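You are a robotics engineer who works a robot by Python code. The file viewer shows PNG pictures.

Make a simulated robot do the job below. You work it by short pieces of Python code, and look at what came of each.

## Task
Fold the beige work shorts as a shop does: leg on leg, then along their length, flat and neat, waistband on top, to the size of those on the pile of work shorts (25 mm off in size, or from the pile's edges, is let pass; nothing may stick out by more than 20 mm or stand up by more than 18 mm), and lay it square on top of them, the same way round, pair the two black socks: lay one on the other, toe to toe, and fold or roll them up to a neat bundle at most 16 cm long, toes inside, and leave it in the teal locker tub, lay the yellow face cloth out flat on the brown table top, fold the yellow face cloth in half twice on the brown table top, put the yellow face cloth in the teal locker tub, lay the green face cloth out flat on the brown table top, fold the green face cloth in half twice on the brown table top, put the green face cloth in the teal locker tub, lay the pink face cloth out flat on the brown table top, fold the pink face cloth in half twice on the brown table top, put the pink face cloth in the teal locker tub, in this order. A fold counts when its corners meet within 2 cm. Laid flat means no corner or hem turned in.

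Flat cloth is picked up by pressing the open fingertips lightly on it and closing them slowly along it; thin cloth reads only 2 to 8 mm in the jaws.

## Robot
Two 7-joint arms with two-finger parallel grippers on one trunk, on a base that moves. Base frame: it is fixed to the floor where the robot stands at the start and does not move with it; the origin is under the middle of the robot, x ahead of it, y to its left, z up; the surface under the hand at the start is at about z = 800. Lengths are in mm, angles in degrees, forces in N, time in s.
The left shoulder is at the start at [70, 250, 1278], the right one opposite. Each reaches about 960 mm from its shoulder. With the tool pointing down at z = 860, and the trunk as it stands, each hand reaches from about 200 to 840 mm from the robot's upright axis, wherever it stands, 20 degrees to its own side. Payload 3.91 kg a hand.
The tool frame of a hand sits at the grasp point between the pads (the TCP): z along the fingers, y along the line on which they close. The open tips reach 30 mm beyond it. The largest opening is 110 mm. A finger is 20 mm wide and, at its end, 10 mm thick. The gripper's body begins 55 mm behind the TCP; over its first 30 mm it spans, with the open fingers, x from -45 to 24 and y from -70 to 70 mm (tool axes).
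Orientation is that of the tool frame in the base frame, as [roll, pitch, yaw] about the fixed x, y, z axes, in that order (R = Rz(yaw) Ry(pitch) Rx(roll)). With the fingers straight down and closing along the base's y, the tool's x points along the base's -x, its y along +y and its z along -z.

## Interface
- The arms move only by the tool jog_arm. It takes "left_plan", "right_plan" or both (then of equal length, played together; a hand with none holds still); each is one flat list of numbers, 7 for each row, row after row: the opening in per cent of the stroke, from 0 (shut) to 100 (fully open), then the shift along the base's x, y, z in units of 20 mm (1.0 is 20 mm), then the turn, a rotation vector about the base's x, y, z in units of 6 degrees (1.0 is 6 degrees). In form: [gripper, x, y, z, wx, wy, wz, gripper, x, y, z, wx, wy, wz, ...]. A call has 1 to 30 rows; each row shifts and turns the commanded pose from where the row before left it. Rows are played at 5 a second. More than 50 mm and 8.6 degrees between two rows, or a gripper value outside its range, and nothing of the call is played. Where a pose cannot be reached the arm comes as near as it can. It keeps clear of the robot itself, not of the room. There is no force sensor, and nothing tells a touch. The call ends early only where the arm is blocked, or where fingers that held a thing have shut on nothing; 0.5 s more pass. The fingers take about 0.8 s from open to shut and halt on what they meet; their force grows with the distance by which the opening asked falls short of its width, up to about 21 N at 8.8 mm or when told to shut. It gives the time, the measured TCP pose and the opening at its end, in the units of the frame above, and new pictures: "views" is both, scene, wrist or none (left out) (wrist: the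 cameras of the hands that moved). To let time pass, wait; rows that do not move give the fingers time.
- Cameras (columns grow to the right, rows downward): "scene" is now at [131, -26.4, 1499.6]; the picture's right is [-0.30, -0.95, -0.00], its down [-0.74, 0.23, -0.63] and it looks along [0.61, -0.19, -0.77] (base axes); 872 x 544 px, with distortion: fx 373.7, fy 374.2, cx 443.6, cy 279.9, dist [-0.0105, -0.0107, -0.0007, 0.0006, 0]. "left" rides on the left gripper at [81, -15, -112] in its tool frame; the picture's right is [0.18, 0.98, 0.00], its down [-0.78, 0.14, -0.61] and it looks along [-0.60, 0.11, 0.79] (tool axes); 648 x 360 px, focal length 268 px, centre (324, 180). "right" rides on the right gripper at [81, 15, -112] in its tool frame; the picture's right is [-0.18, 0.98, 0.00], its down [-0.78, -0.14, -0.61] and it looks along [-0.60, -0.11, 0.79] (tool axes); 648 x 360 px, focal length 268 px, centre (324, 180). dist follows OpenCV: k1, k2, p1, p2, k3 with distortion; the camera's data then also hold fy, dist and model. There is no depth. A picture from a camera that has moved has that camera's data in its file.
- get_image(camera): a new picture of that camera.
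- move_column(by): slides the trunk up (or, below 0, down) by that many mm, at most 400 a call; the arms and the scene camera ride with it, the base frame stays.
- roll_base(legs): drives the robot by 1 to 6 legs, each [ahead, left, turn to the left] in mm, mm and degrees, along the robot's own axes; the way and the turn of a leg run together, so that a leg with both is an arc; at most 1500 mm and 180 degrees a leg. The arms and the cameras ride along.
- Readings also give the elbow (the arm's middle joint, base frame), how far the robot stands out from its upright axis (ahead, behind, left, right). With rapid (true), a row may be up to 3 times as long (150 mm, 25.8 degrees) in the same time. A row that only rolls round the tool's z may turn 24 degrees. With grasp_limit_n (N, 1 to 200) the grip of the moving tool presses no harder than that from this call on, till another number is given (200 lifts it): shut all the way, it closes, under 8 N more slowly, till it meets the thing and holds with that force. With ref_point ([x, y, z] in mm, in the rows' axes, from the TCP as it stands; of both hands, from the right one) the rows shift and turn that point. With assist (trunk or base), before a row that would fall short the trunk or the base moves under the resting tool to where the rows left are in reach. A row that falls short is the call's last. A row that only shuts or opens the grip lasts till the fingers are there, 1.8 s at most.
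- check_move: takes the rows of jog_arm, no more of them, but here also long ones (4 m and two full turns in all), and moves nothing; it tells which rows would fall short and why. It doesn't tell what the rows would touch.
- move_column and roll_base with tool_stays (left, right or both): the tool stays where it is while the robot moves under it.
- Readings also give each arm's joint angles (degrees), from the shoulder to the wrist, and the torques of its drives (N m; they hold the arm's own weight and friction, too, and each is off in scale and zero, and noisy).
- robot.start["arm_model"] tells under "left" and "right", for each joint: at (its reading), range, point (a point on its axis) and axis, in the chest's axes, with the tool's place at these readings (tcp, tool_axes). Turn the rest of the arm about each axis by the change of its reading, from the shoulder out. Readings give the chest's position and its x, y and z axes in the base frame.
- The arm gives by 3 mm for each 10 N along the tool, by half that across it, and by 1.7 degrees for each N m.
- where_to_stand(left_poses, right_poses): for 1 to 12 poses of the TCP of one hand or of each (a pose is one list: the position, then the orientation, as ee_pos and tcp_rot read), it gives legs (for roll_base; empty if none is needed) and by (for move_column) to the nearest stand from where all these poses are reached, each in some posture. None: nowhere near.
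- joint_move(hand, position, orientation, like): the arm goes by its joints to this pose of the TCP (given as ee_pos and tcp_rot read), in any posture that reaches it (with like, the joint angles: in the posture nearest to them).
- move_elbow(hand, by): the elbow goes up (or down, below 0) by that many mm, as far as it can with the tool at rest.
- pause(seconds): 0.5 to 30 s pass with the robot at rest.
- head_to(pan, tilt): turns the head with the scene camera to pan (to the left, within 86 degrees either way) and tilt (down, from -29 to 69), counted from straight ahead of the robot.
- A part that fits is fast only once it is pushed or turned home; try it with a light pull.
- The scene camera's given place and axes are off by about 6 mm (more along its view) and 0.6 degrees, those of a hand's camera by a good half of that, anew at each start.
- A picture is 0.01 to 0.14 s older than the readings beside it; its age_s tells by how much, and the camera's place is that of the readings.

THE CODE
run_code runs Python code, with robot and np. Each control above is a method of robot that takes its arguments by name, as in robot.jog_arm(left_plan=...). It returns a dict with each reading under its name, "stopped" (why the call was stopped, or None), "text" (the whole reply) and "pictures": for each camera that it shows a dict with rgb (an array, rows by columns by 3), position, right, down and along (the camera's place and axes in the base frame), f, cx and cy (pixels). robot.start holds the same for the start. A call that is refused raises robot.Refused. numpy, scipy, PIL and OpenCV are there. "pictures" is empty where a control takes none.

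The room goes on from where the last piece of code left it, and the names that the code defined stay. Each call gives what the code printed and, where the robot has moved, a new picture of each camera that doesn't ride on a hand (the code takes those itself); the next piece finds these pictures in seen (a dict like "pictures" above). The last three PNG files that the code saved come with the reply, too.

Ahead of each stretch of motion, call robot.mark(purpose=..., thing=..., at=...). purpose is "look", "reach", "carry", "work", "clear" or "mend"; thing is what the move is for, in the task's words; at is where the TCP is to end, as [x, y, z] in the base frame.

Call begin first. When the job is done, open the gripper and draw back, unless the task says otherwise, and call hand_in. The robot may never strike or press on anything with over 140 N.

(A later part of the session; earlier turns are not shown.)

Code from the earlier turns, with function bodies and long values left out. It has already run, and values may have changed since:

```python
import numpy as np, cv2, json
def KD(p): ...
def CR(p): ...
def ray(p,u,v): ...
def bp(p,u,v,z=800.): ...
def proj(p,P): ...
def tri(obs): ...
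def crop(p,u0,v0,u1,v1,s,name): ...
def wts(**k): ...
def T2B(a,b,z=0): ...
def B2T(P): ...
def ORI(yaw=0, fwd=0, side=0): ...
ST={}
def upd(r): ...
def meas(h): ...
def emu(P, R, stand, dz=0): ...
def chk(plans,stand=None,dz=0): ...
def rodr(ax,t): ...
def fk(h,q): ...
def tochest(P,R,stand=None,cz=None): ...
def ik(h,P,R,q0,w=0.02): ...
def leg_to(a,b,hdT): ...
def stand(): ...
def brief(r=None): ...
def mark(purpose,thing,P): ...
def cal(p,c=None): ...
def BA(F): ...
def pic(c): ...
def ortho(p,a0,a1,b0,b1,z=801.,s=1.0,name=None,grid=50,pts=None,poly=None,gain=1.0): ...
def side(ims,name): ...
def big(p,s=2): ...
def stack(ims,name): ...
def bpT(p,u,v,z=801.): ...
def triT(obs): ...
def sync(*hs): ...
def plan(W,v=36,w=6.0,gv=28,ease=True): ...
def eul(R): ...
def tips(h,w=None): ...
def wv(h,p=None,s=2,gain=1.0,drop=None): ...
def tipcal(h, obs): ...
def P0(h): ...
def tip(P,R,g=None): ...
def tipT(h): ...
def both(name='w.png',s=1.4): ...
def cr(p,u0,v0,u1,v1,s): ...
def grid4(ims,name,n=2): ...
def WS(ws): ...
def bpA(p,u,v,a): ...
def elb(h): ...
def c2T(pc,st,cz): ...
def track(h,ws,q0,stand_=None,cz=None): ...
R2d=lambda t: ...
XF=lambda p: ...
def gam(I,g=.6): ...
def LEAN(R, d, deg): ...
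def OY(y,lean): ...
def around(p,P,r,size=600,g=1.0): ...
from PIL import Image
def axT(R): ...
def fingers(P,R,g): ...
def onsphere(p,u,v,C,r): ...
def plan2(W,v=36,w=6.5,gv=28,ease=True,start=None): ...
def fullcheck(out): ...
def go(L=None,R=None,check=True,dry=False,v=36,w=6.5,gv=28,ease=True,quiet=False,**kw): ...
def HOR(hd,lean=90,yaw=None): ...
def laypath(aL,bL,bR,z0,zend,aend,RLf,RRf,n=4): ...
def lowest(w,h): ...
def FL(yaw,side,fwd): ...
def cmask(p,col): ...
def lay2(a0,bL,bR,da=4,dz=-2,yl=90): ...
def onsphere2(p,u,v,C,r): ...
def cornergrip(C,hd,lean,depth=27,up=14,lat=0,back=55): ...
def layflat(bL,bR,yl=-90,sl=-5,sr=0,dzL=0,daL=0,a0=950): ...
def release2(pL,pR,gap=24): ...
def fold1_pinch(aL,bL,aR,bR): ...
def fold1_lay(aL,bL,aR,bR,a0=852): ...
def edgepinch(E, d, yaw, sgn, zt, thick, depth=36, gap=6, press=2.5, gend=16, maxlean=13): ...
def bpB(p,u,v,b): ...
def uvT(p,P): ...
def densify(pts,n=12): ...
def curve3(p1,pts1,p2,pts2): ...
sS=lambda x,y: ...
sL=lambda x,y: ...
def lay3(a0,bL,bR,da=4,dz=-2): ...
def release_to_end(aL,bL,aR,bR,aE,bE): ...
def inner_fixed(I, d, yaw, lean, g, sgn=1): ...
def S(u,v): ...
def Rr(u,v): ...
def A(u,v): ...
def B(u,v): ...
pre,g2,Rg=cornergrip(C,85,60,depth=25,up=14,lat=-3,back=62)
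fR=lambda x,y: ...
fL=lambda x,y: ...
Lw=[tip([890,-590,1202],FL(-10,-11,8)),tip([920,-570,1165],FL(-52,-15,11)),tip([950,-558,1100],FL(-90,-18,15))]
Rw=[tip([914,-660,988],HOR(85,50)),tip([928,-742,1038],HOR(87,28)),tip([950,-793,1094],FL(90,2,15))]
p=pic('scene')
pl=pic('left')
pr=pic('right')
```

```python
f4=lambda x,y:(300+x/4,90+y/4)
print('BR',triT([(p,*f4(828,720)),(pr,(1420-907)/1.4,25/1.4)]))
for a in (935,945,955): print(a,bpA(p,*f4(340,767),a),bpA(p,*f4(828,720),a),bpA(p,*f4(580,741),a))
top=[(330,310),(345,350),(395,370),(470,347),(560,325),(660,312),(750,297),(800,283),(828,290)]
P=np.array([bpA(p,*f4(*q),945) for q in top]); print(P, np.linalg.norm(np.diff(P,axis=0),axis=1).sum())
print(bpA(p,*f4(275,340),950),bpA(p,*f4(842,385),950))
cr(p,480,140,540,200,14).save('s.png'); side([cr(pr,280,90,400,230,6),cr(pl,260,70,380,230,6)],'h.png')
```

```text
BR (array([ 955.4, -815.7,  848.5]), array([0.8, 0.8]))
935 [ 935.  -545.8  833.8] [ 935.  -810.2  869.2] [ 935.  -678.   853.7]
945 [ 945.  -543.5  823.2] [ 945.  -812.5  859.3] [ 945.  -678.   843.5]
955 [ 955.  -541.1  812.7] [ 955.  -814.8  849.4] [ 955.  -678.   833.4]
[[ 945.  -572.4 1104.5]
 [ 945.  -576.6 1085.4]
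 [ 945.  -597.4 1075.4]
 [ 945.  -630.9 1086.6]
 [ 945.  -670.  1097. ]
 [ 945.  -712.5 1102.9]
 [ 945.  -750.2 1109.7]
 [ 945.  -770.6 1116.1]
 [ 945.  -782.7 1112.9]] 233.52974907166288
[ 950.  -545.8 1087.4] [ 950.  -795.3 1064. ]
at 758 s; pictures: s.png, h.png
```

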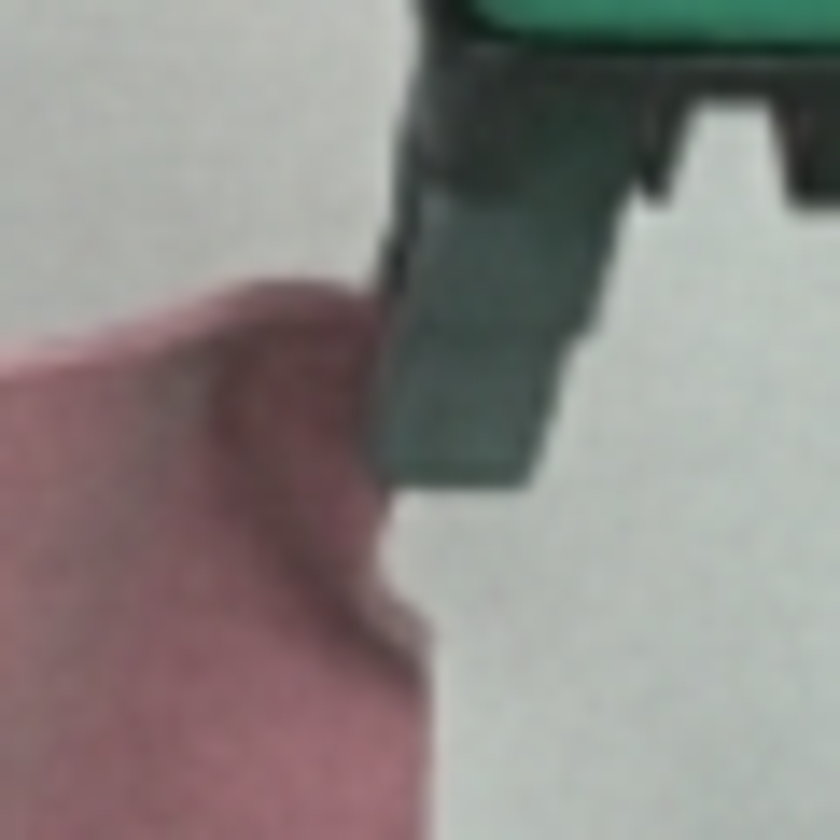

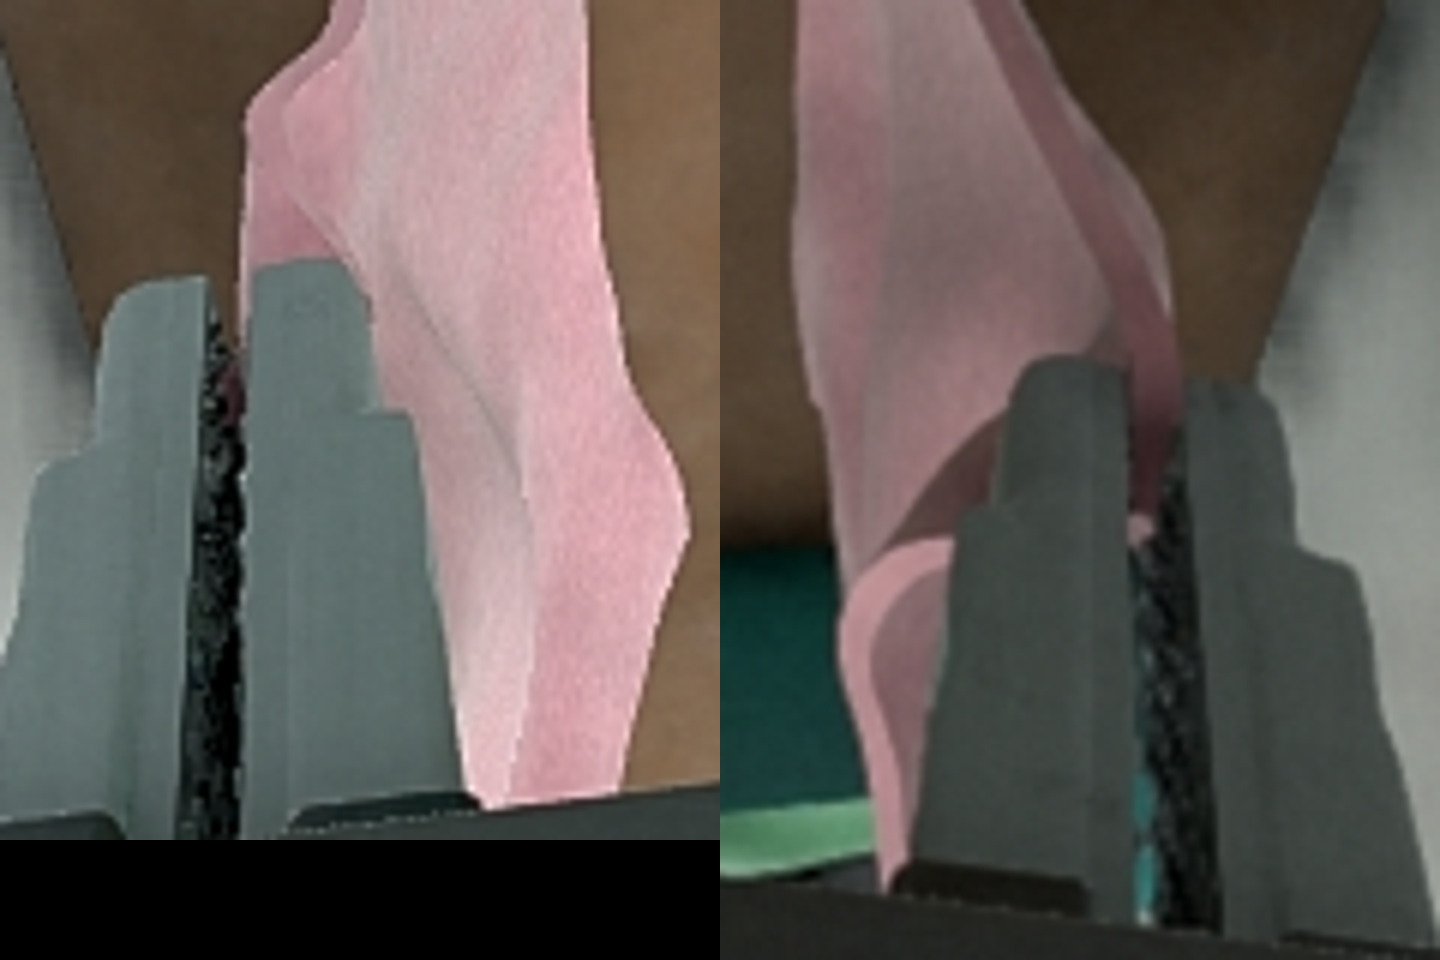

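```python
CL='pink'
Lw,Rw=layflat(-552,-799,sl=-26,sr=-8,dzL=13,daL=10,a0=952)
print([lowest(w,'left') for w in Lw[-2:]],[lowest(w,'right') for w in Rw[-2:]])
mark('work','pink face cloth',T2B(*Rw[-1][0]))
go(L=Lw,R=Rw,v=26)
print(ST['left_gripper_width'],ST['right_gripper_width'])
p=pic('scene');pl=pic('left');pr=pic('right')
both('h.png'); ortho(p,620,1020,-880,-480,804,2.2,'s.png',50)
```

```text
[{'body': np.float64(844.3), 'tip': np.float64(828.5), 'cam': np.float64(869.7)}, {'body': np.float64(815.2), 'tip': np.float64(802.3), 'cam': np.float64(840.9)}] [{'body': np.float64(851.0), 'tip': np.float64(828.7), 'cam': np.float64(915.1)}, {'body': np.float64(821.5), 'tip': np.float64(802.4), 'cam': np.float64(884.6)}]
left 20 rows tip [ 688.4 -552.3  814.5] lag [-1.6 -0.3  0.5] rot 0.1 w 3.9 q [ 37  56 -80 132   1 -49  -6]
right 20 rows tip [ 699.5 -799.5  812.4] lag [-0.5 -0.6  0.5] rot 0.3 w 2.7 q [  73   30 -118  128   14  -97   24]
3.9 2.7
at 763 s; pictures: scene, h.png, s.png
```

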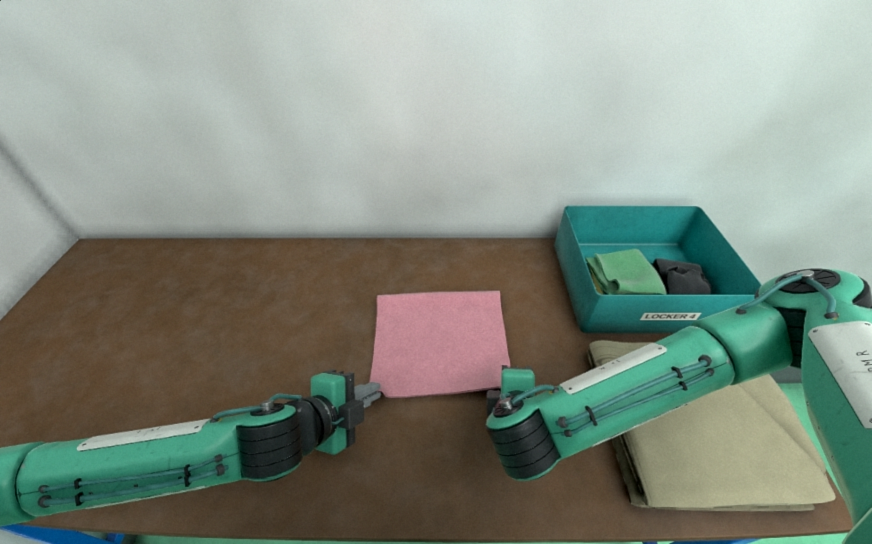

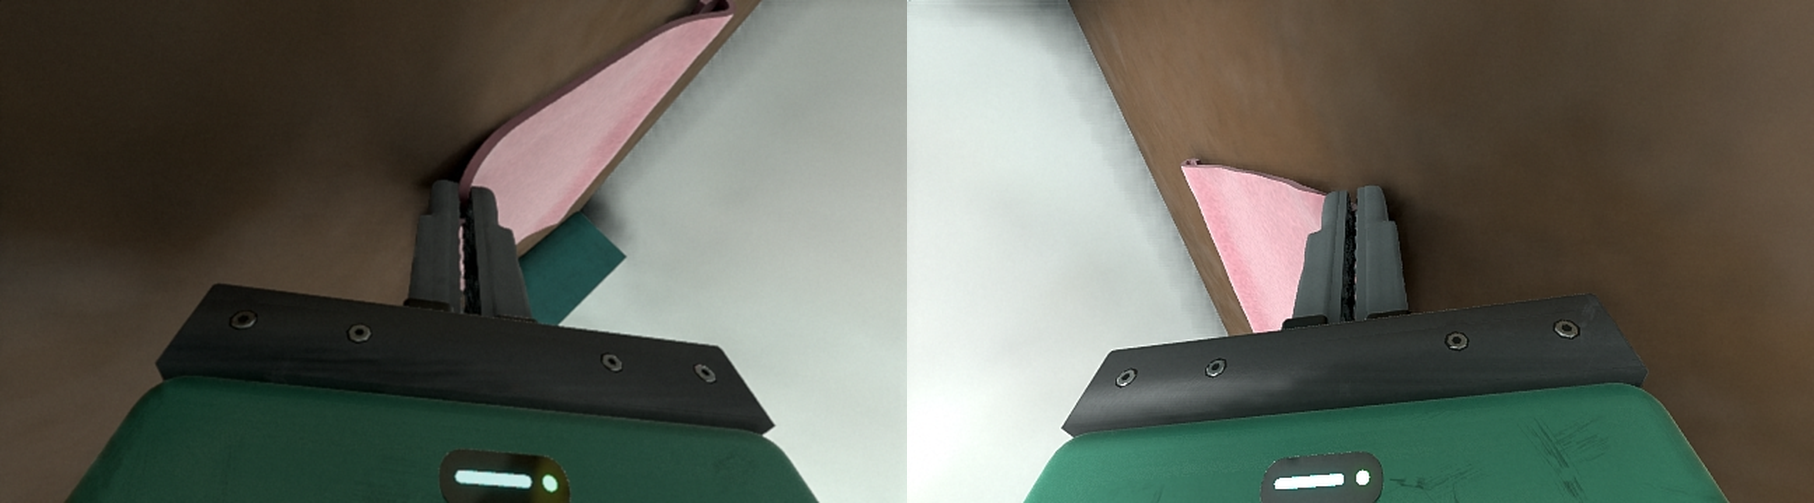

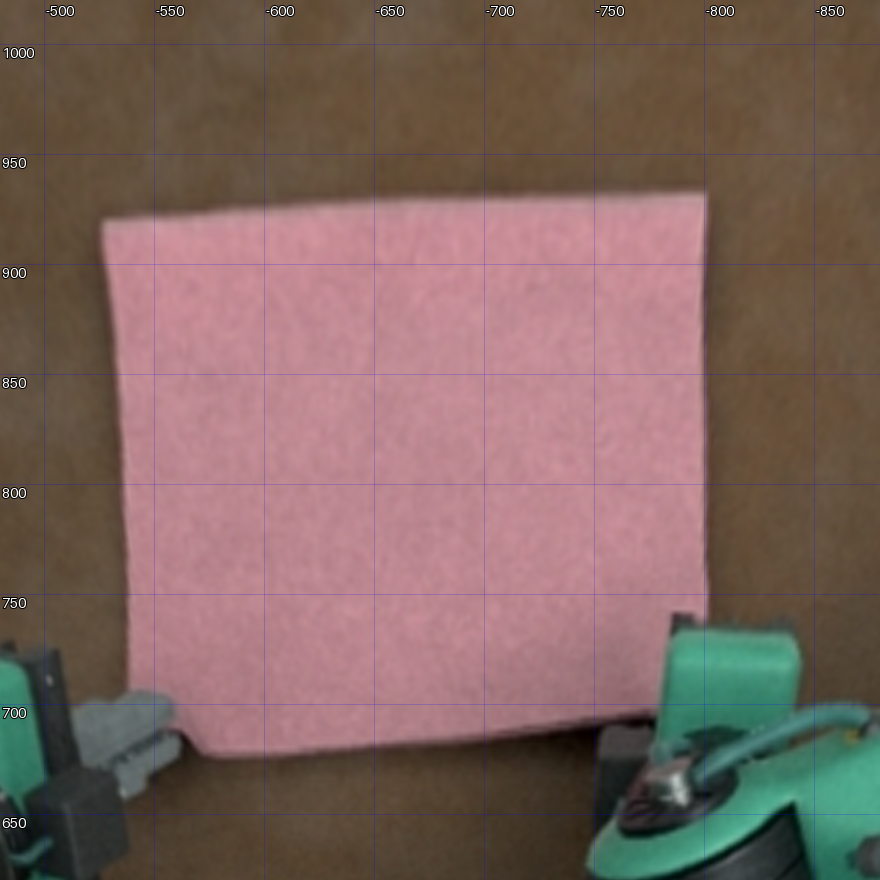

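```python
side([cr(pl,470,0,540,50,12),cr(pr,185,95,255,145,12)],'h.png'); cr(p,365,280,520,320,11).save('s.png')
```

```text
at 763 s; pictures: h.png, s.png
```

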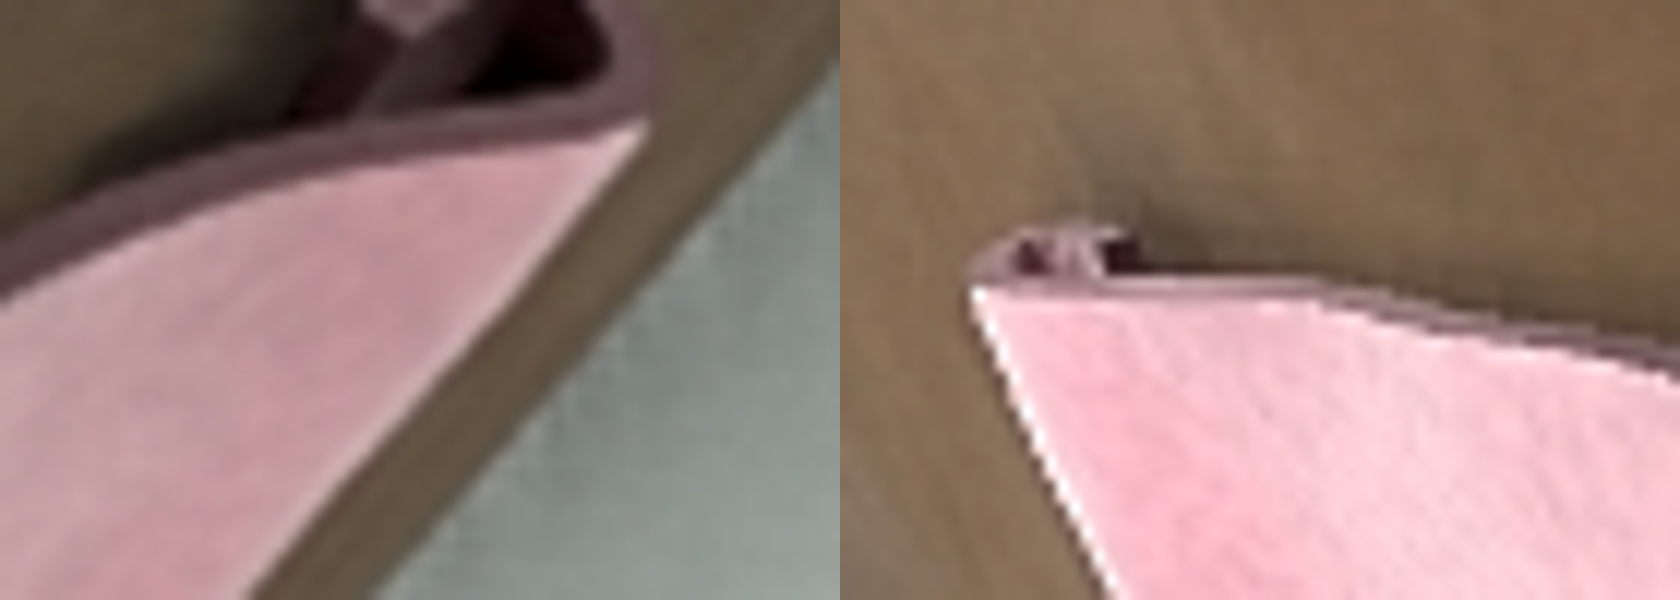

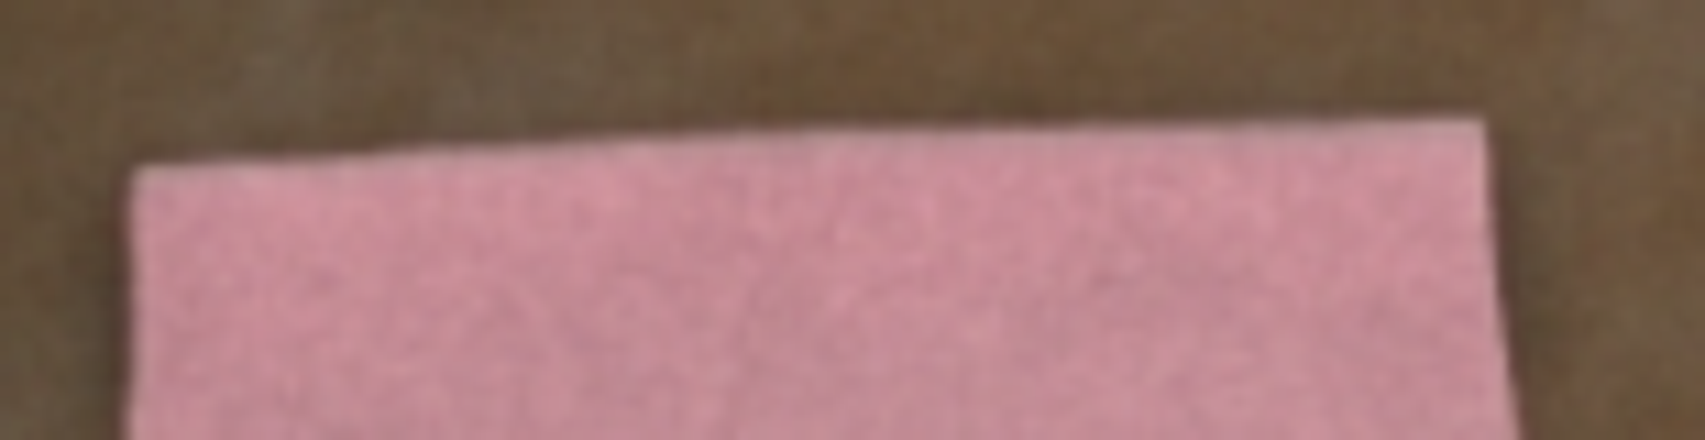

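```python
pts=[(745,858,43),(830,935,34),(935,1030,24),(1020,1088,20)]
Lw=[tip([a-6,-552,z+2+11*min(1,(i+1)/3)],FL(-90,-26,f)) for i,(a,z,f) in enumerate(pts)]
Rw=[tip([a,-799,z],FL(90,-8,f)) for a,z,f in pts]
mark('mend','pink face cloth',T2B(*Rw[-1][0]))
go(L=Lw,R=Rw,v=28)
upd(robot.pause(seconds=0.8))
print(ST['left_gripper_width'],ST['right_gripper_width'])
p=pic('scene');pl=pic('left');pr=pic('right')
both('h.png'); cr(p,330,110,560,310,5).save('s.png')
```

```text
left 19 rows tip [1012.8 -552.8 1100.7] lag [-1.3 -0.8 -0.3] rot 0.2 w 3.9 q [ 87  30 -71  70  90 -75 -55]
right 19 rows tip [1019.5 -799.8 1088.1] lag [-0.6 -0.8  0.1] rot 0.3 w 2.7 q [100  18 -92  65  77 -86 -41]
3.9 2.7
at 768 s; pictures: scene, h.png, s.png
```

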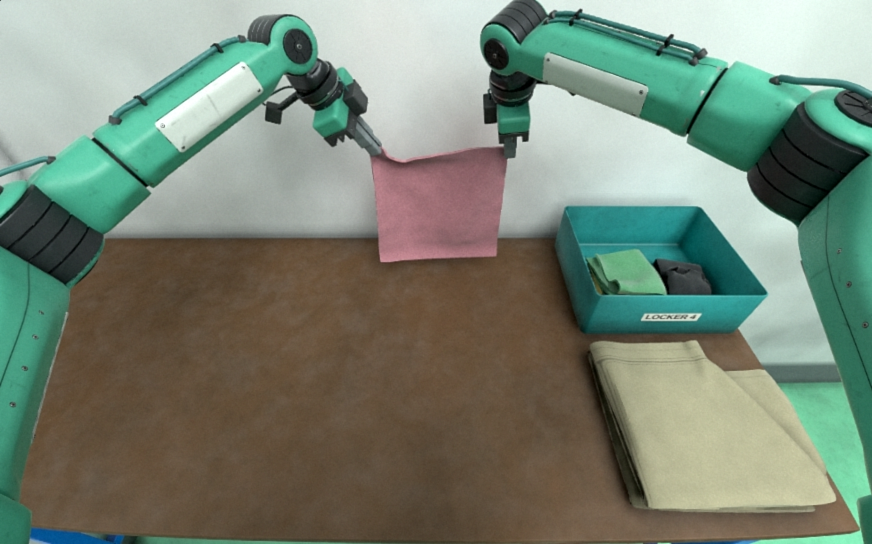

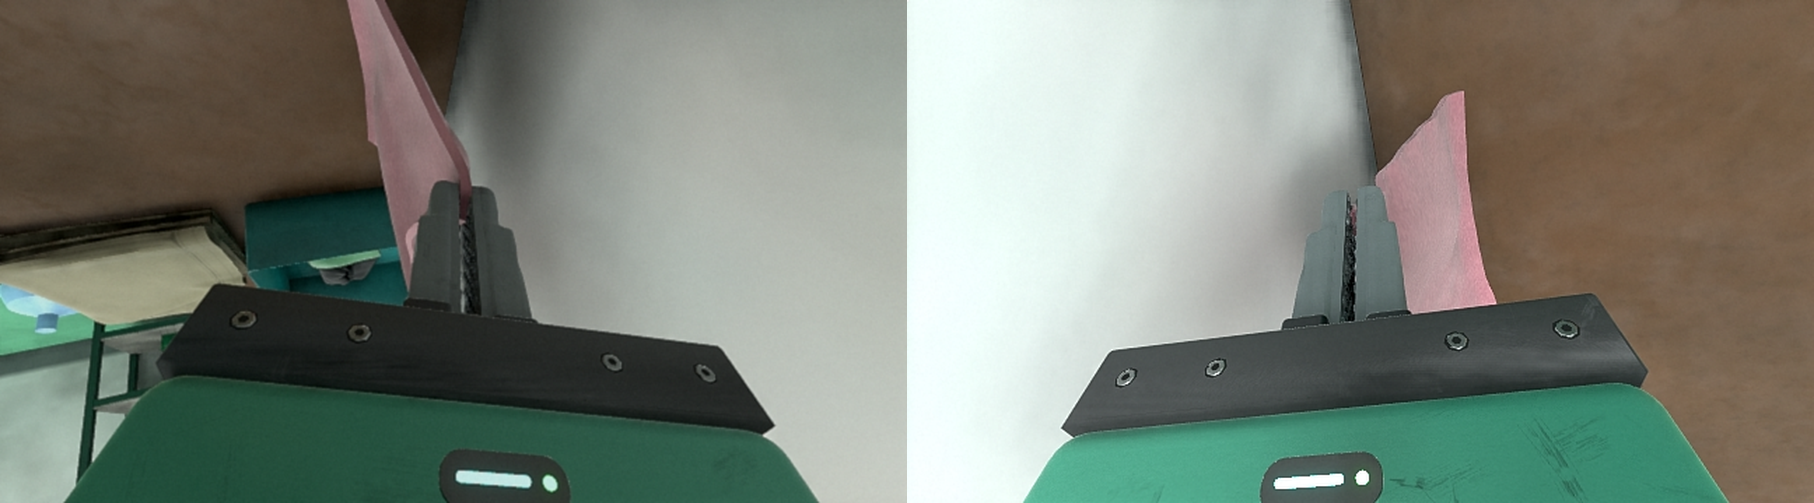

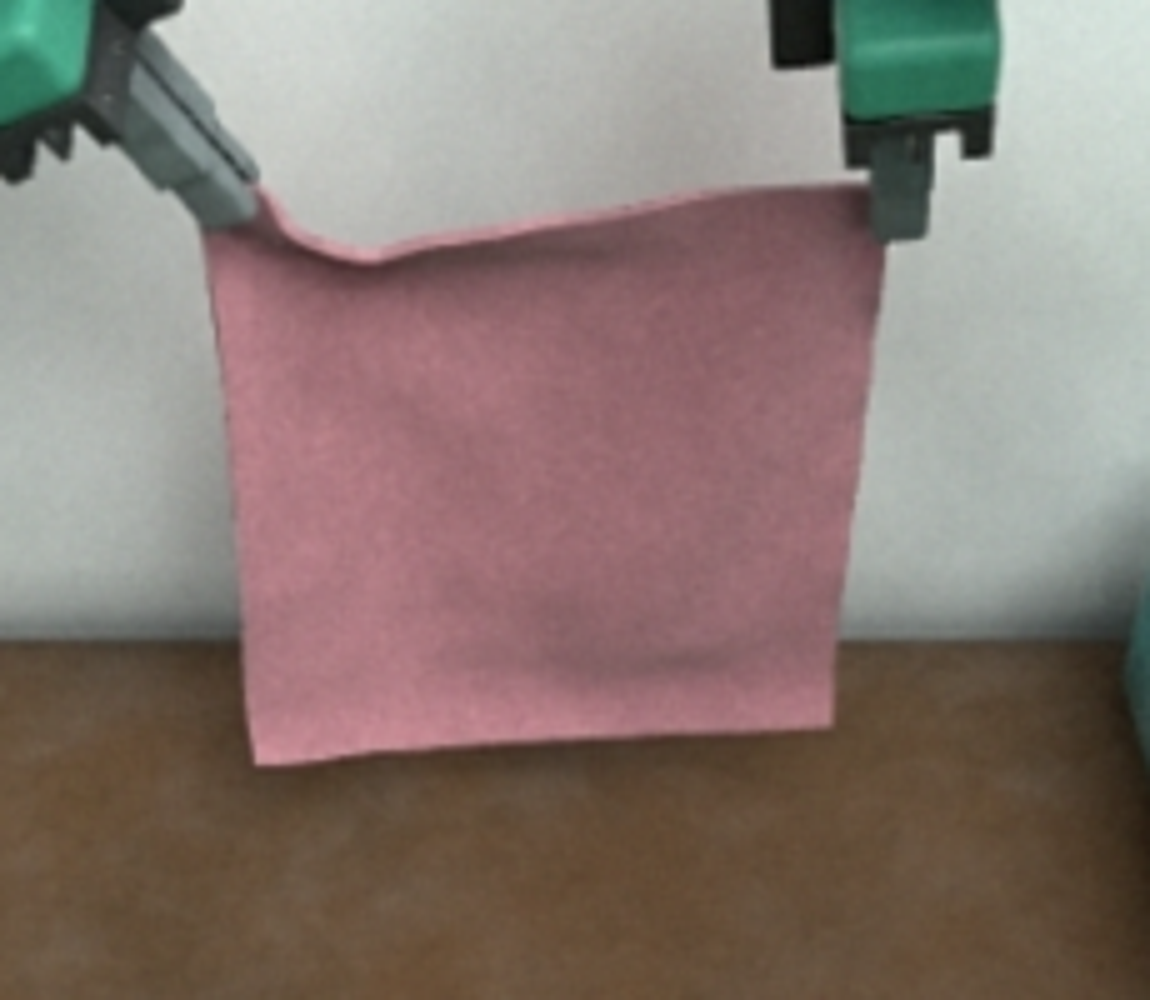

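```python
f5=lambda x,y:(330+x/5,110+y/5)
print('BR',triT([(p,*f5(832,725)),(pr,(1463-907)/1.4,92/1.4)]), triT([(p,*f5(832,725)),(pl,369/1.4,141/1.4)]))
for a in (990,1005,1020): print(a,bpA(p,*f5(256,766),a),bpA(p,*f5(832,725),a),bpA(p,*f5(540,741),a))
# left side hem profile
hl=[(468/1.4,165/1.4),(440/1.4,118/1.4),(410/1.4,60/1.4),(382/1.4,3/1.4)]
sl_=[f5(*q) for q in [(205,230),(222,380),(236,520),(247,660),(256,766)]]
for r in curve3(pl,hl,p,sl_): print('L',r)
hr=[((x-907)/1.4,y/1.4) for x,y in [(1380,170),(1398,145),(1425,122),(1443,98),(1463,92)]]
sr_=[f5(*q) for q in [(886,245),(870,380),(858,500),(838,640),(832,725)]]
for r in curve3(pr,hr,p,sr_): print('R',r)
side([cr(pr,320,50,440,230,5),cr(pl,230,0,350,180,5)],'h.png')
```

```text
BR (array([1013.9, -800.3,  837.8]), array([2.5, 2.5])) (array([1011. , -797.8,  843.2]), array([1.2, 1.2]))
990 [ 990.  -531.4  836.5] [ 990.  -793.3  861. ] [ 990.  -662.1  851.7]
1005 [1005.  -527.8  822.2] [1005.  -796.1  847.3] [1005.  -661.7  837.7]
1020 [1020.  -524.3  807.9] [1020.  -798.9  833.6] [1020.  -661.3  823.8]
L (array([1016.5, -541.1, 1088. ]), array([1.4, 1.4]))
L (array([1011.7, -540.5, 1063.6]), array([0., 0.]))
L (array([1006.7, -539.8, 1028.3]), array([0.4, 0.4]))
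L (array([1001.6, -538.8,  988.4]), array([0.4, 0.4]))
R (array([1029.4, -797.8, 1033.7]), array([0.3, 0.3]))
R (array([1032.4, -798.8,  987.8]), array([0.1, 0.1]))
R (array([1027.8, -798.9,  931.1]), array([0.3, 0.3]))
R (array([1031.2, -800.2,  841.4]), array([0., 0.]))
R (array([1013.9, -800.3,  837.8]), array([2.5, 2.5]))
at 768 s; pictures: h.png
```

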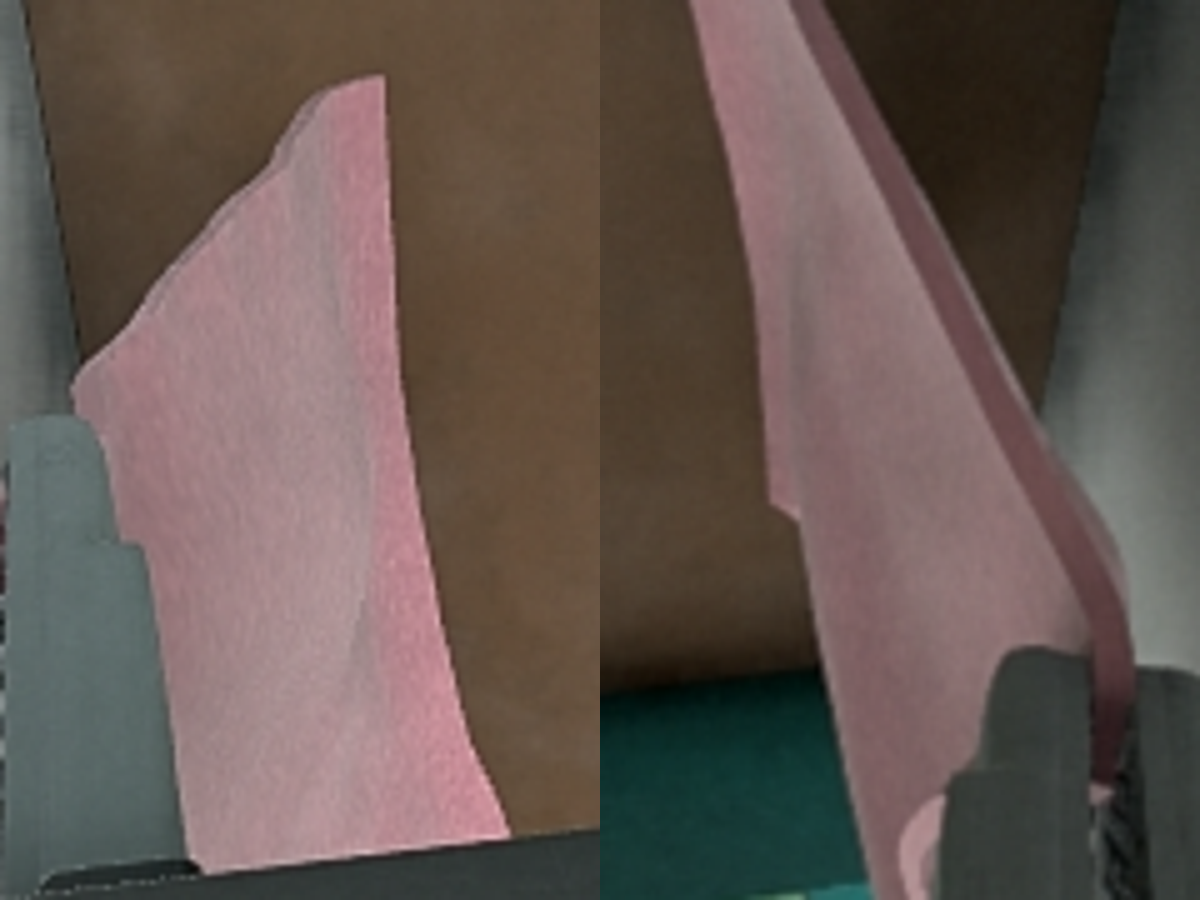

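```python
pr0=pr
upd(robot.pause(seconds=5))
p=pic('scene');pl=pic('left');pr=pic('right')
side([cr(pr0,340,50,440,170,8),cr(pr,340,50,440,170,8)],'h.png')
```

```text
at 774 s; pictures: scene, h.png
```

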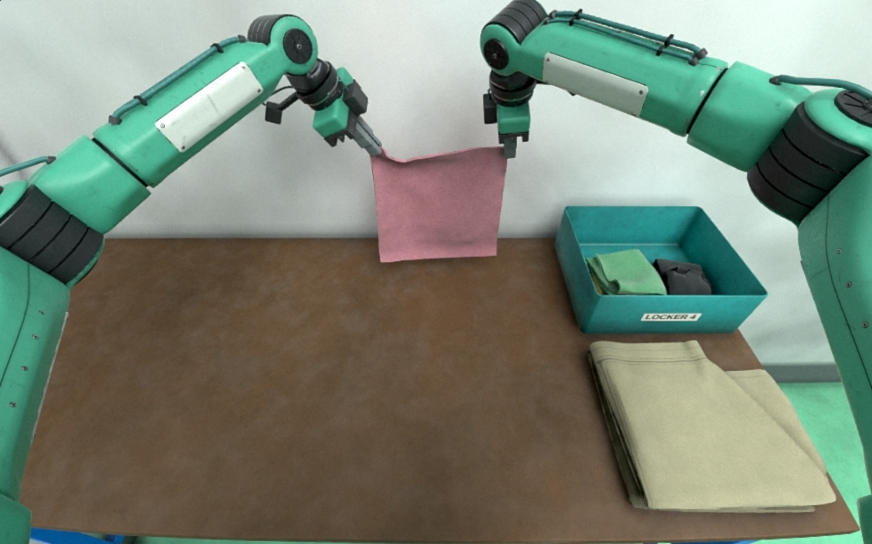

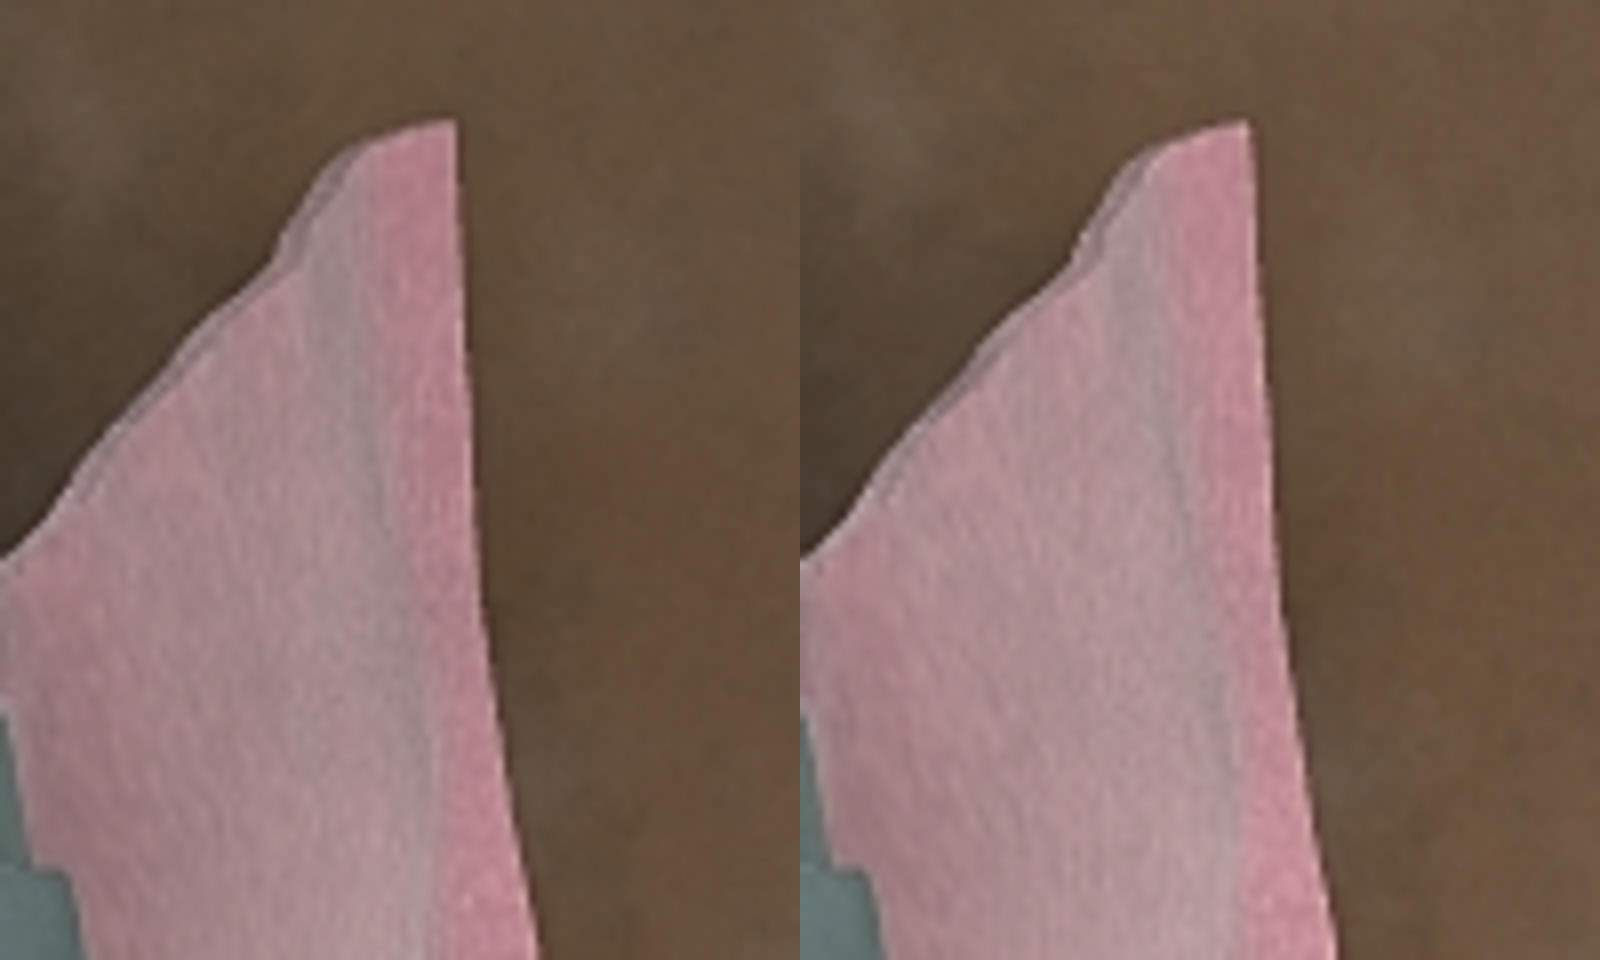

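```python
print(bpB(pl,264,100,-798),bpB(pl,270,104,-798))
def simcloth(path,hook=42,mu=0.45,c=18.,n=15,L=258.,T=None,drag=0.5,lag=0.12):
    # path: rows (a,z) at 0.2 s; mm units; unit mass per length
    g=9810.; ds=L/(n-1); EI=g*c**3
    path=np.array(path,float); T=T or 0.2*len(path)+0.8; dt=1.2e-4
    x=np.stack([np.full(n,path[0,0]),path[0,1]-ds*np.arange(n)],1); v=np.zeros_like(x)
    k0=np.zeros(n-2); k0[-1]=-np.radians(hook)*0.45; k0[-2]=-np.radians(hook)*0.75
    m=np.full(n,ds); m[-1]=ds/2; ks=1.2e7*ds*0.5
    h=path[0].copy(); h1=h.copy(); out=[]
    N0=int(0.9/dt)
    for it in range(-N0,int(T/dt)):
        t=it*dt
        tt=np.clip(t/0.2,0,len(path)-1); i=min(int(tt),len(path)-2); aim=path[i]+(path[i+1]-path[i])*(tt-i)
        h1+=(aim-h1)*dt/(lag/2); hv=(h1-h)/(lag/2); h+=hv*dt; x[0]=h; v[0]=hv
        e=np.diff(x,axis=0); l=np.hypot(e[:,0],e[:,1]); u=e/l[:,None]; dv=np.diff(v,axis=0)
        fs=(ks*(l-ds)+ks*1e-4*(dv*u).sum(1))[:,None]*u
        F=np.zeros_like(x); F[:-1]+=fs; F[1:]-=fs
        nrm=np.stack([-u[:,1],u[:,0]],1); om=(dv*nrm).sum(1)/l
        th=np.arctan2(u[:-1,0]*u[1:,1]-u[:-1,1]*u[1:,0],(u[:-1]*u[1:]).sum(1))
        M=EI/ds*((th-k0)+0.01*np.diff(om)); tq=np.zeros(n-1); tq[1:]-=M; tq[:-1]+=M
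        fb=(tq/l)[:,None]*nrm; F[1:]+=fb; F[:-1]-=fb
        F[:,1]-=m*g; v+=dt*(F/m[:,None]-(12 if t<0 else drag)*v)
        pen=(x[:,1]+dt*v[:,1]<802)
        if pen.any():
            dvn=np.where(pen,(802-x[:,1])/dt-v[:,1],0); v[:,1]+=dvn
            v[:,0]-=np.sign(v[:,0])*np.minimum(np.abs(v[:,0]),mu*dvn)
        x+=dt*v
        if it>=0 and it%int(0.1/dt)==0: out.append(x.copy())
    return out
def drawsim(outs,name):
    from PIL import ImageDraw
    I=Image.new('RGB',(len(outs)*480,340),'white');D=ImageDraw.Draw(I)
    for j,o in enumerate(outs):
        for i,x in enumerate(o): D.line([(j*480+(q[0]-620),1115-q[1]) for q in x],fill=(int(255*i/len(o)),0,255-int(255*i/len(o))))
    I.save(name)
def rs(pts,step):
    P=np.array(pts,float); s=np.r_[0,np.cumsum(np.linalg.norm(np.diff(P,axis=0),axis=1))]; q=np.linspace(0,s[-1],int(np.ceil(s[-1]/step))+1)
    return np.stack([np.interp(q,s,P[:,0]),np.interp(q,s,P[:,1])],1)
import time; t0=time.time()
slow=rs([(1020,1088),(1000,1060),(930,1035),(860,985),(790,915),(730,845),(690,812)],30)
fast=[(1020,1075),(905,1035),(805,950),(735,865),(700,825),(690,812)]
o=[simcloth(slow),simcloth(fast)]
print(time.time()-t0,[x[-1][-3:].round(0).tolist() for x in o]); drawsim(o,'h.png')
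```

```text
[1013.2 -798.   844.2] [1021.8 -798.   854.4]
4.174790143966675 [[[910.0, 802.0], [928.0, 802.0], [947.0, 802.0]], [[877.0, 802.0], [896.0, 802.0], [914.0, 802.0]]]
at 774 s; pictures: h.png
```

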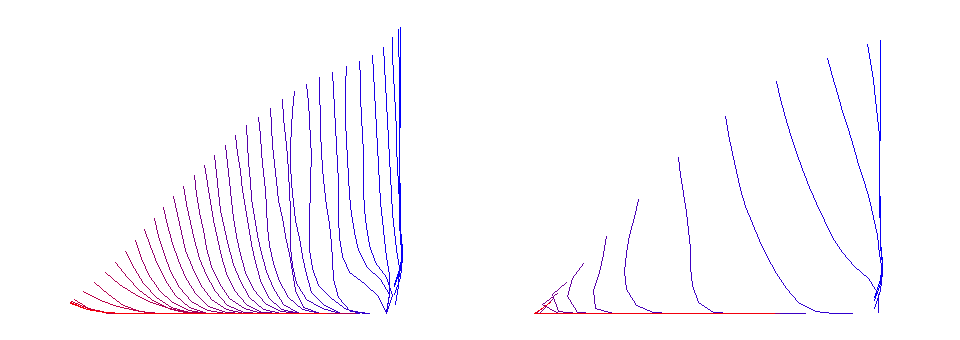

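```python
paths={
'old':rs([(950,1094),(952,1057),(885,989),(799,899),(738,838),(700,812)],24),
'slow':slow,
'med':[(1020,1088),(1020,1066),(1020,1062),(972,1054),(924,1041),(878,1022),(836,995),(800,961),(770,922),(745,882),(724,848),(706,825),(690,812)],
'brisk':[(1020,1088),(1020,1066),(1020,1062),(945,1048),(878,1015),(826,968),(786,922),(755,884),(728,850),(706,825),(690,812)],
'brisk2':[(1020,1088),(935,1062),(866,1012),(818,962),(782,918),(752,880),(728,850),(706,825),(690,812)],
}
t0=time.time()
for nm,pt in paths.items():
    res=[]
    for mu,c,hk in [(0.3,18,42),(0.3,25,42),(0.45,25,50),(0.45,13,50)]:
        if time.time()-t0>45: break
        o=simcloth(pt,hook=hk if nm!='old' else 20,mu=mu,c=c,T=0.2*len(pt)+0.3)[-1]
        res.append(('ok' if (np.diff(o[:,0])>0).all() else 'TUCK',int(o[:,0].max())))
    print(nm,res)
```

```text
old [('TUCK', 936), ('ok', 956), ('ok', 956), ('ok', 956)]
slow [('ok', 946), ('ok', 946), ('ok', 946), ('ok', 946)]
med [('TUCK', 914), ('TUCK', 914), ('TUCK', 719), ('TUCK', 914)]
brisk [('TUCK', 907), ('TUCK', 914), ('ok', 930), ('TUCK', 915)]
brisk2 [('TUCK', 890), ('TUCK', 899), ('TUCK', 911), ('TUCK', 899)]
at 774 s; pictures: none, as the robot has not moved
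```

```python
fam={
'A30':rs([(1020,1088),(1000,1060),(930,1035),(860,985),(790,915)],30),
'A18':rs([(1020,1088),(1000,1060),(930,1035),(860,985),(790,915)],18),
'B24':rs([(1020,1088),(1005,1062),(900,1037),(835,995),(780,930)],24),
'C30':rs([(1020,1088),(900,1030),(835,980),(780,915)],30),
}
t0=time.time()
for nm,pt in fam.items():
    res=[]
    for mu,c,hk,L_ in [(0.3,18,45,250),(0.3,18,45,266),(0.25,22,45,258),(0.35,15,50,258),(0.3,18,55,258)]:
        if time.time()-t0>50: break
        o=simcloth(pt,hook=hk,mu=mu,c=c,L=L_,T=0.2*len(pt))[-1]
        res.append(('ok' if (np.diff(o[-5:,0])>0).all() else 'TUCK'))
    print(nm,res)
```

```text
A30 ['TUCK', 'ok', 'TUCK', 'ok', 'TUCK']
A18 ['TUCK', 'TUCK', 'TUCK', 'TUCK', 'TUCK']
B24 ['TUCK', 'ok', 'TUCK', 'ok', 'TUCK']
C30 ['TUCK', 'TUCK', 'TUCK', 'TUCK', 'TUCK']
at 774 s; pictures: none, as the robot has not moved
```

```python
def simK(paths,pars,n=15,T=None):
    # paths (K,R,2); pars (K,6): hook,mu,c,L,drag,lag
    g=9810.;K,R_,_=paths.shape; hook,mu,c,L,drag,lag=[pars[:,i].astype('f4') for i in range(6)]
    ds=L/(n-1); EI=g*c**3; dt=2.5e-4; T=T or 0.2*R_
    X=np.zeros((n,K),'f4')+paths[:,0,0].astype('f4'); Z=(paths[:,0,1]-ds*np.arange(n)[:,None]).astype('f4'); VX=X*0; VZ=X*0
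    k0=np.zeros((n-2,K),'f4'); k0[-1]=-np.radians(hook)*0.45; k0[-2]=-np.radians(hook)*0.75
    m=np.zeros((n,K),'f4')+ds; m[-1]*=0.5; ks=1.4e6*ds
    h=paths[:,0].astype('f8').copy(); h1=h.copy(); lg=(lag/2)[:,None]; kb=EI/ds
    for it in range(-int(0.6/dt),int(T/dt)):
        t=it*dt; tt=min(max(t/0.2,0),R_-1); i=min(int(tt),R_-2); aim=paths[:,i]+(paths[:,i+1]-paths[:,i])*(tt-i)
        h1+=(aim-h1)*dt/lg; hv=(h1-h)/lg; h+=hv*dt; X[0]=h[:,0];Z[0]=h[:,1];VX[0]=hv[:,0];VZ[0]=hv[:,1]
        ex=X[1:]-X[:-1];ez=Z[1:]-Z[:-1];l=np.sqrt(ex*ex+ez*ez);ux=ex/l;uz=ez/l;dx=VX[1:]-VX[:-1];dz=VZ[1:]-VZ[:-1]
        fs=ks*((l-ds)+3e-4*(dx*ux+dz*uz)); om=(dz*ux-dx*uz)/l
        th=np.arctan2(ux[:-1]*uz[1:]-uz[:-1]*ux[1:],ux[:-1]*ux[1:]+uz[:-1]*uz[1:])
        M=kb*((th-k0)+0.006*(om[1:]-om[:-1])); tq=np.zeros_like(l); tq[1:]-=M; tq[:-1]+=M; tq/=l
        fx=-fs*ux-tq*uz; fz=-fs*uz+tq*ux
        FX=np.zeros_like(X);FZ=np.zeros_like(X);FX[1:]+=fx;FX[:-1]-=fx;FZ[1:]+=fz;FZ[:-1]-=fz
        d_=14 if t<0 else drag
        VX+=dt*(FX/m-d_*VX);VZ+=dt*(FZ/m-g-d_*VZ)
        dvn=np.maximum((802-Z)/dt-VZ,0); VZ+=dvn; VX-=np.sign(VX)*np.minimum(np.abs(VX),mu*dvn)
        X+=dt*VX;Z+=dt*VZ
    return X,Z
rng=np.random.default_rng(0)
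PS=np.array([[50,.25,18,250,.5,.1],[50,.25,18,266,2,.2],[58,.35,14,258,.5,.2],[55,.3,24,258,2,.1],[55,.3,18,266,.5,.1],[55,.3,18,250,2,.2]])
def mk(z0,rows):
    P=[(1020,1088),(1020,z0),(1020,z0)]
    for d in rows: P.append((P[-1][0]+d[0],P[-1][1]+d[1]))
    return P
cands=[]
for z0 in (1064,1076,1088):
  for va in (45,80,120):
    for dz1 in (-5,-25,-45,-70):
      for dz2 in (-25,-50,-80):
        cands.append((z0,[(-va,dz1),(-min(va,80),dz2),(-40,-45),(-30,-40)]))
PA=np.array([mk(*c_) for c_ in cands],float)
t0=time.time()
X,Z=simK(np.repeat(PA,len(PS),0),np.tile(PS,(len(PA),1)),T=1.45)
ok=((X[-4:][1:]-X[-4:][:-1])>0).all(0).reshape(len(PA),-1)
print(time.time()-t0, np.isnan(X).any())
for i in np.argsort(-ok.sum(1))[:25]: print(cands[i][0],cands[i][1][:2],ok[i].astype(int),X[-1].reshape(len(PA),-1)[i].round(0))
```

```text
1.409048318862915 False
1064 [(-80, -5), (-80, -25)] [1 1 1 1 1 1] [834. 899. 871. 890. 854. 888.]
1064 [(-80, -5), (-80, -50)] [1 1 1 1 1 1] [864. 931. 906. 918. 895. 916.]
1064 [(-120, -5), (-80, -80)] [1 1 1 1 1 1] [842. 911. 881. 897. 873. 894.]
1064 [(-120, -5), (-80, -25)] [1 1 1 1 1 1] [759. 847. 805. 830. 779. 834.]
1064 [(-120, -25), (-80, -50)] [1 1 1 1 1 1] [821. 902. 873. 884. 851. 887.]
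1064 [(-120, -5), (-80, -50)] [1 1 1 1 1 1] [789. 877. 839. 858. 822. 860.]
1064 [(-120, -25), (-80, -25)] [1 1 1 1 1 1] [779. 867. 836. 850. 800. 857.]
1076 [(-120, -25), (-80, -25)] [1 1 1 1 1 1] [764. 857. 815. 836. 789. 842.]
1076 [(-80, -5), (-80, -50)] [1 1 1 1 1 1] [847. 917. 885. 903. 874. 900.]
1076 [(-80, -5), (-80, -80)] [1 1 1 1 1 1] [887. 952. 922. 937. 920. 933.]
1076 [(-80, -25), (-80, -25)] [1 1 1 1 1 1] [840. 909. 883. 898. 869. 896.]
1076 [(-80, -25), (-80, -50)] [1 1 1 1 1 1] [875. 945. 919. 929. 916. 926.]
1076 [(-120, -5), (-80, -25)] [1 1 1 1 1 1] [753. 833. 789. 821. 765. 801.]
1076 [(-120, -5), (-80, -50)] [1 1 1 1 1 1] [774. 860. 819. 843. 801. 845.]
1076 [(-120, -5), (-80, -80)] [1 1 1 1 1 1] [820. 894. 860. 880. 856. 877.]
1076 [(-45, -5), (-45, -50)] [1 1 1 1 1 1] [ 962. 1010.  980.  996.  990.  988.]
1088 [(-120, -5), (-80, -50)] [1 1 1 1 1 1] [762. 845. 801. 831. 783. 835.]
1088 [(-120, -5), (-80, -80)] [1 1 1 1 1 1] [798. 877. 839. 864. 835. 863.]
1088 [(-120, -25), (-80, -25)] [1 1 1 1 1 1] [753. 841. 797. 825. 773. 831.]
1088 [(-120, -25), (-80, -50)] [1 1 1 1 1 1] [781. 870. 830. 850. 813. 853.]
1088 [(-120, -45), (-80, -25)] [1 1 1 1 1 1] [771. 868. 826. 844. 800. 850.]
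1088 [(-80, -45), (-80, -50)] [1 1 1 1 1 1] [887. 957. 931. 941. 932. 935.]
1088 [(-80, -25), (-80, -80)] [1 1 1 1 1 1] [899. 964. 932. 947. 936. 942.]
1088 [(-80, -45), (-80, -25)] [1 1 1 1 1 1] [849. 921. 895. 908. 886. 906.]
1088 [(-80, -5), (-80, -80)] [1 1 1 1 1 1] [868. 934. 903. 922. 899. 918.]
at 774 s; pictures: none, as the robot has not moved
```

```python
PS2=np.array([[hk,mu,c,L_,dr,lg] for hk,mu,c in [(50,.22,18),(62,.35,14),(60,.3,24),(45,.6,18)] for L_ in (248,258,268) for dr,lg in [(.4,.08),(2.5,.2),(.4,.2),(2.5,.08)]])
full={
'a':[(1020,1088),(945,1060),(872,1012),(820,964),(782,920),(752,882),(728,850),(708,827),(696,816),(690,812)],
'b':[(1020,1088),(940,1050),(868,1008),(818,962),(782,920),(752,882),(728,850),(708,827),(696,816),(690,812)],
'c':[(1020,1088),(940,1066),(868,1008),(818,958),(782,915),(752,880),(728,850),(708,827),(696,816),(690,812)],
'd':[(1020,1088),(930,1058),(855,1005),(805,955),(770,910),(742,875),(720,846),(704,825),(694,815),(690,812)],
'e':[(1020,1088),(955,1060),(890,1020),(835,975),(792,930),(758,890),(730,854),(708,827),(696,816),(690,812)],
'f':[(1020,1088),(975,1070),(930,1050),(885,1022),(845,988),(810,950),(778,912),(748,874),(720,840),(690,812)],
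'g':[(1020,1088),(945,1070),(880,1025),(830,975),(792,930),(758,890),(730,854),(708,827),(696,816),(690,812)],
}
PA=np.array(list(full.values()),float)
X,Z=simK(np.repeat(PA,len(PS2),0),np.tile(PS2,(len(PA),1)),T=2.6)
ok=((X[-7:][1:]-X[-7:][:-1])>0).all(0).reshape(len(PA),-1); far=X.max(0).reshape(len(PA),-1)
for nm,o_,f_ in zip(full,ok,far): print(nm,o_.sum(),len(o_),np.percentile(f_[o_],[0,25,50,100]).round(0),''.join(map(str,o_.astype(int))))
```

```text
a 48 48 [860. 902. 915. 957.] 111111111111111111111111111111111111111111111111
b 48 48 [864. 903. 914. 957.] 111111111111111111111111111111111111111111111111
c 48 48 [867. 898. 914. 957.] 111111111111111111111111111111111111111111111111
d 48 48 [846. 891. 906. 957.] 111111111111111111111111111111111111111111111111
e 47 48 [840. 912. 936. 957.] 111111111111111111111111110111111111111111111111
f 29 48 [782. 935. 946. 957.] 010010011111010011111111000000001001011111111111
g 44 48 [837. 900. 914. 957.] 110111111111111111111111000111111111111111111111
at 774 s; pictures: none, as the robot has not moved
```

```python
full={
'a':[(1020,1088),(945,1058),(882,1008),(850,972),(830,948),(815,932),(815,932)],
'b':[(1020,1088),(945,1052),(885,1004),(852,968),(830,945),(815,930),(815,930)],
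'c':[(1020,1088),(940,1050),(885,995),(855,960),(832,938),(815,922),(815,922)],
'd':[(1020,1088),(945,1058),(875,1005),(840,962),(818,936),(805,920),(805,920)],
'e':[(1020,1088),(1042,1086),(960,1056),(892,1006),(856,968),(832,942),(815,925)],
'f':[(1020,1088),(1045,1086),(970,1056),(905,1008),(865,970),(836,942),(815,925)],
}
PA=np.array(list(full.values()),float)
X,Z=simK(np.repeat(PA,len(PS2),0),np.tile(PS2,(len(PA),1)),T=2.2)
ok=((X[-5:][1:]-X[-5:][:-1])>0).all(0).reshape(len(PA),-1); far=X.max(0).reshape(len(PA),-1)
for nm,o_,f_ in zip(full,ok,far): print(nm,o_.sum(),len(o_),np.percentile(f_[o_],[0,25,50,75,100]).round(0),''.join(map(str,o_.astype(int))))
```

```text
a 46 48 [883. 921. 937. 953. 981.] 111111111111111111111111100111111111111111111111
b 48 48 [893. 935. 949. 966. 992.] 111111111111111111111111111111111111111111111111
c 46 48 [ 903.  941.  959.  974. 1000.] 111111111011111111111111111111111011111111111111
d 47 48 [880. 921. 938. 953. 982.] 111111111111111111111111110111111111111111111111
e 48 48 [881. 928. 945. 960. 996.] 111111111111111111111111111111111111111111111111
f 47 48 [ 898.  941.  956.  973. 1007.] 111111111011111111111111111111111111111111111111
at 774 s; pictures: none, as the robot has not moved
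```

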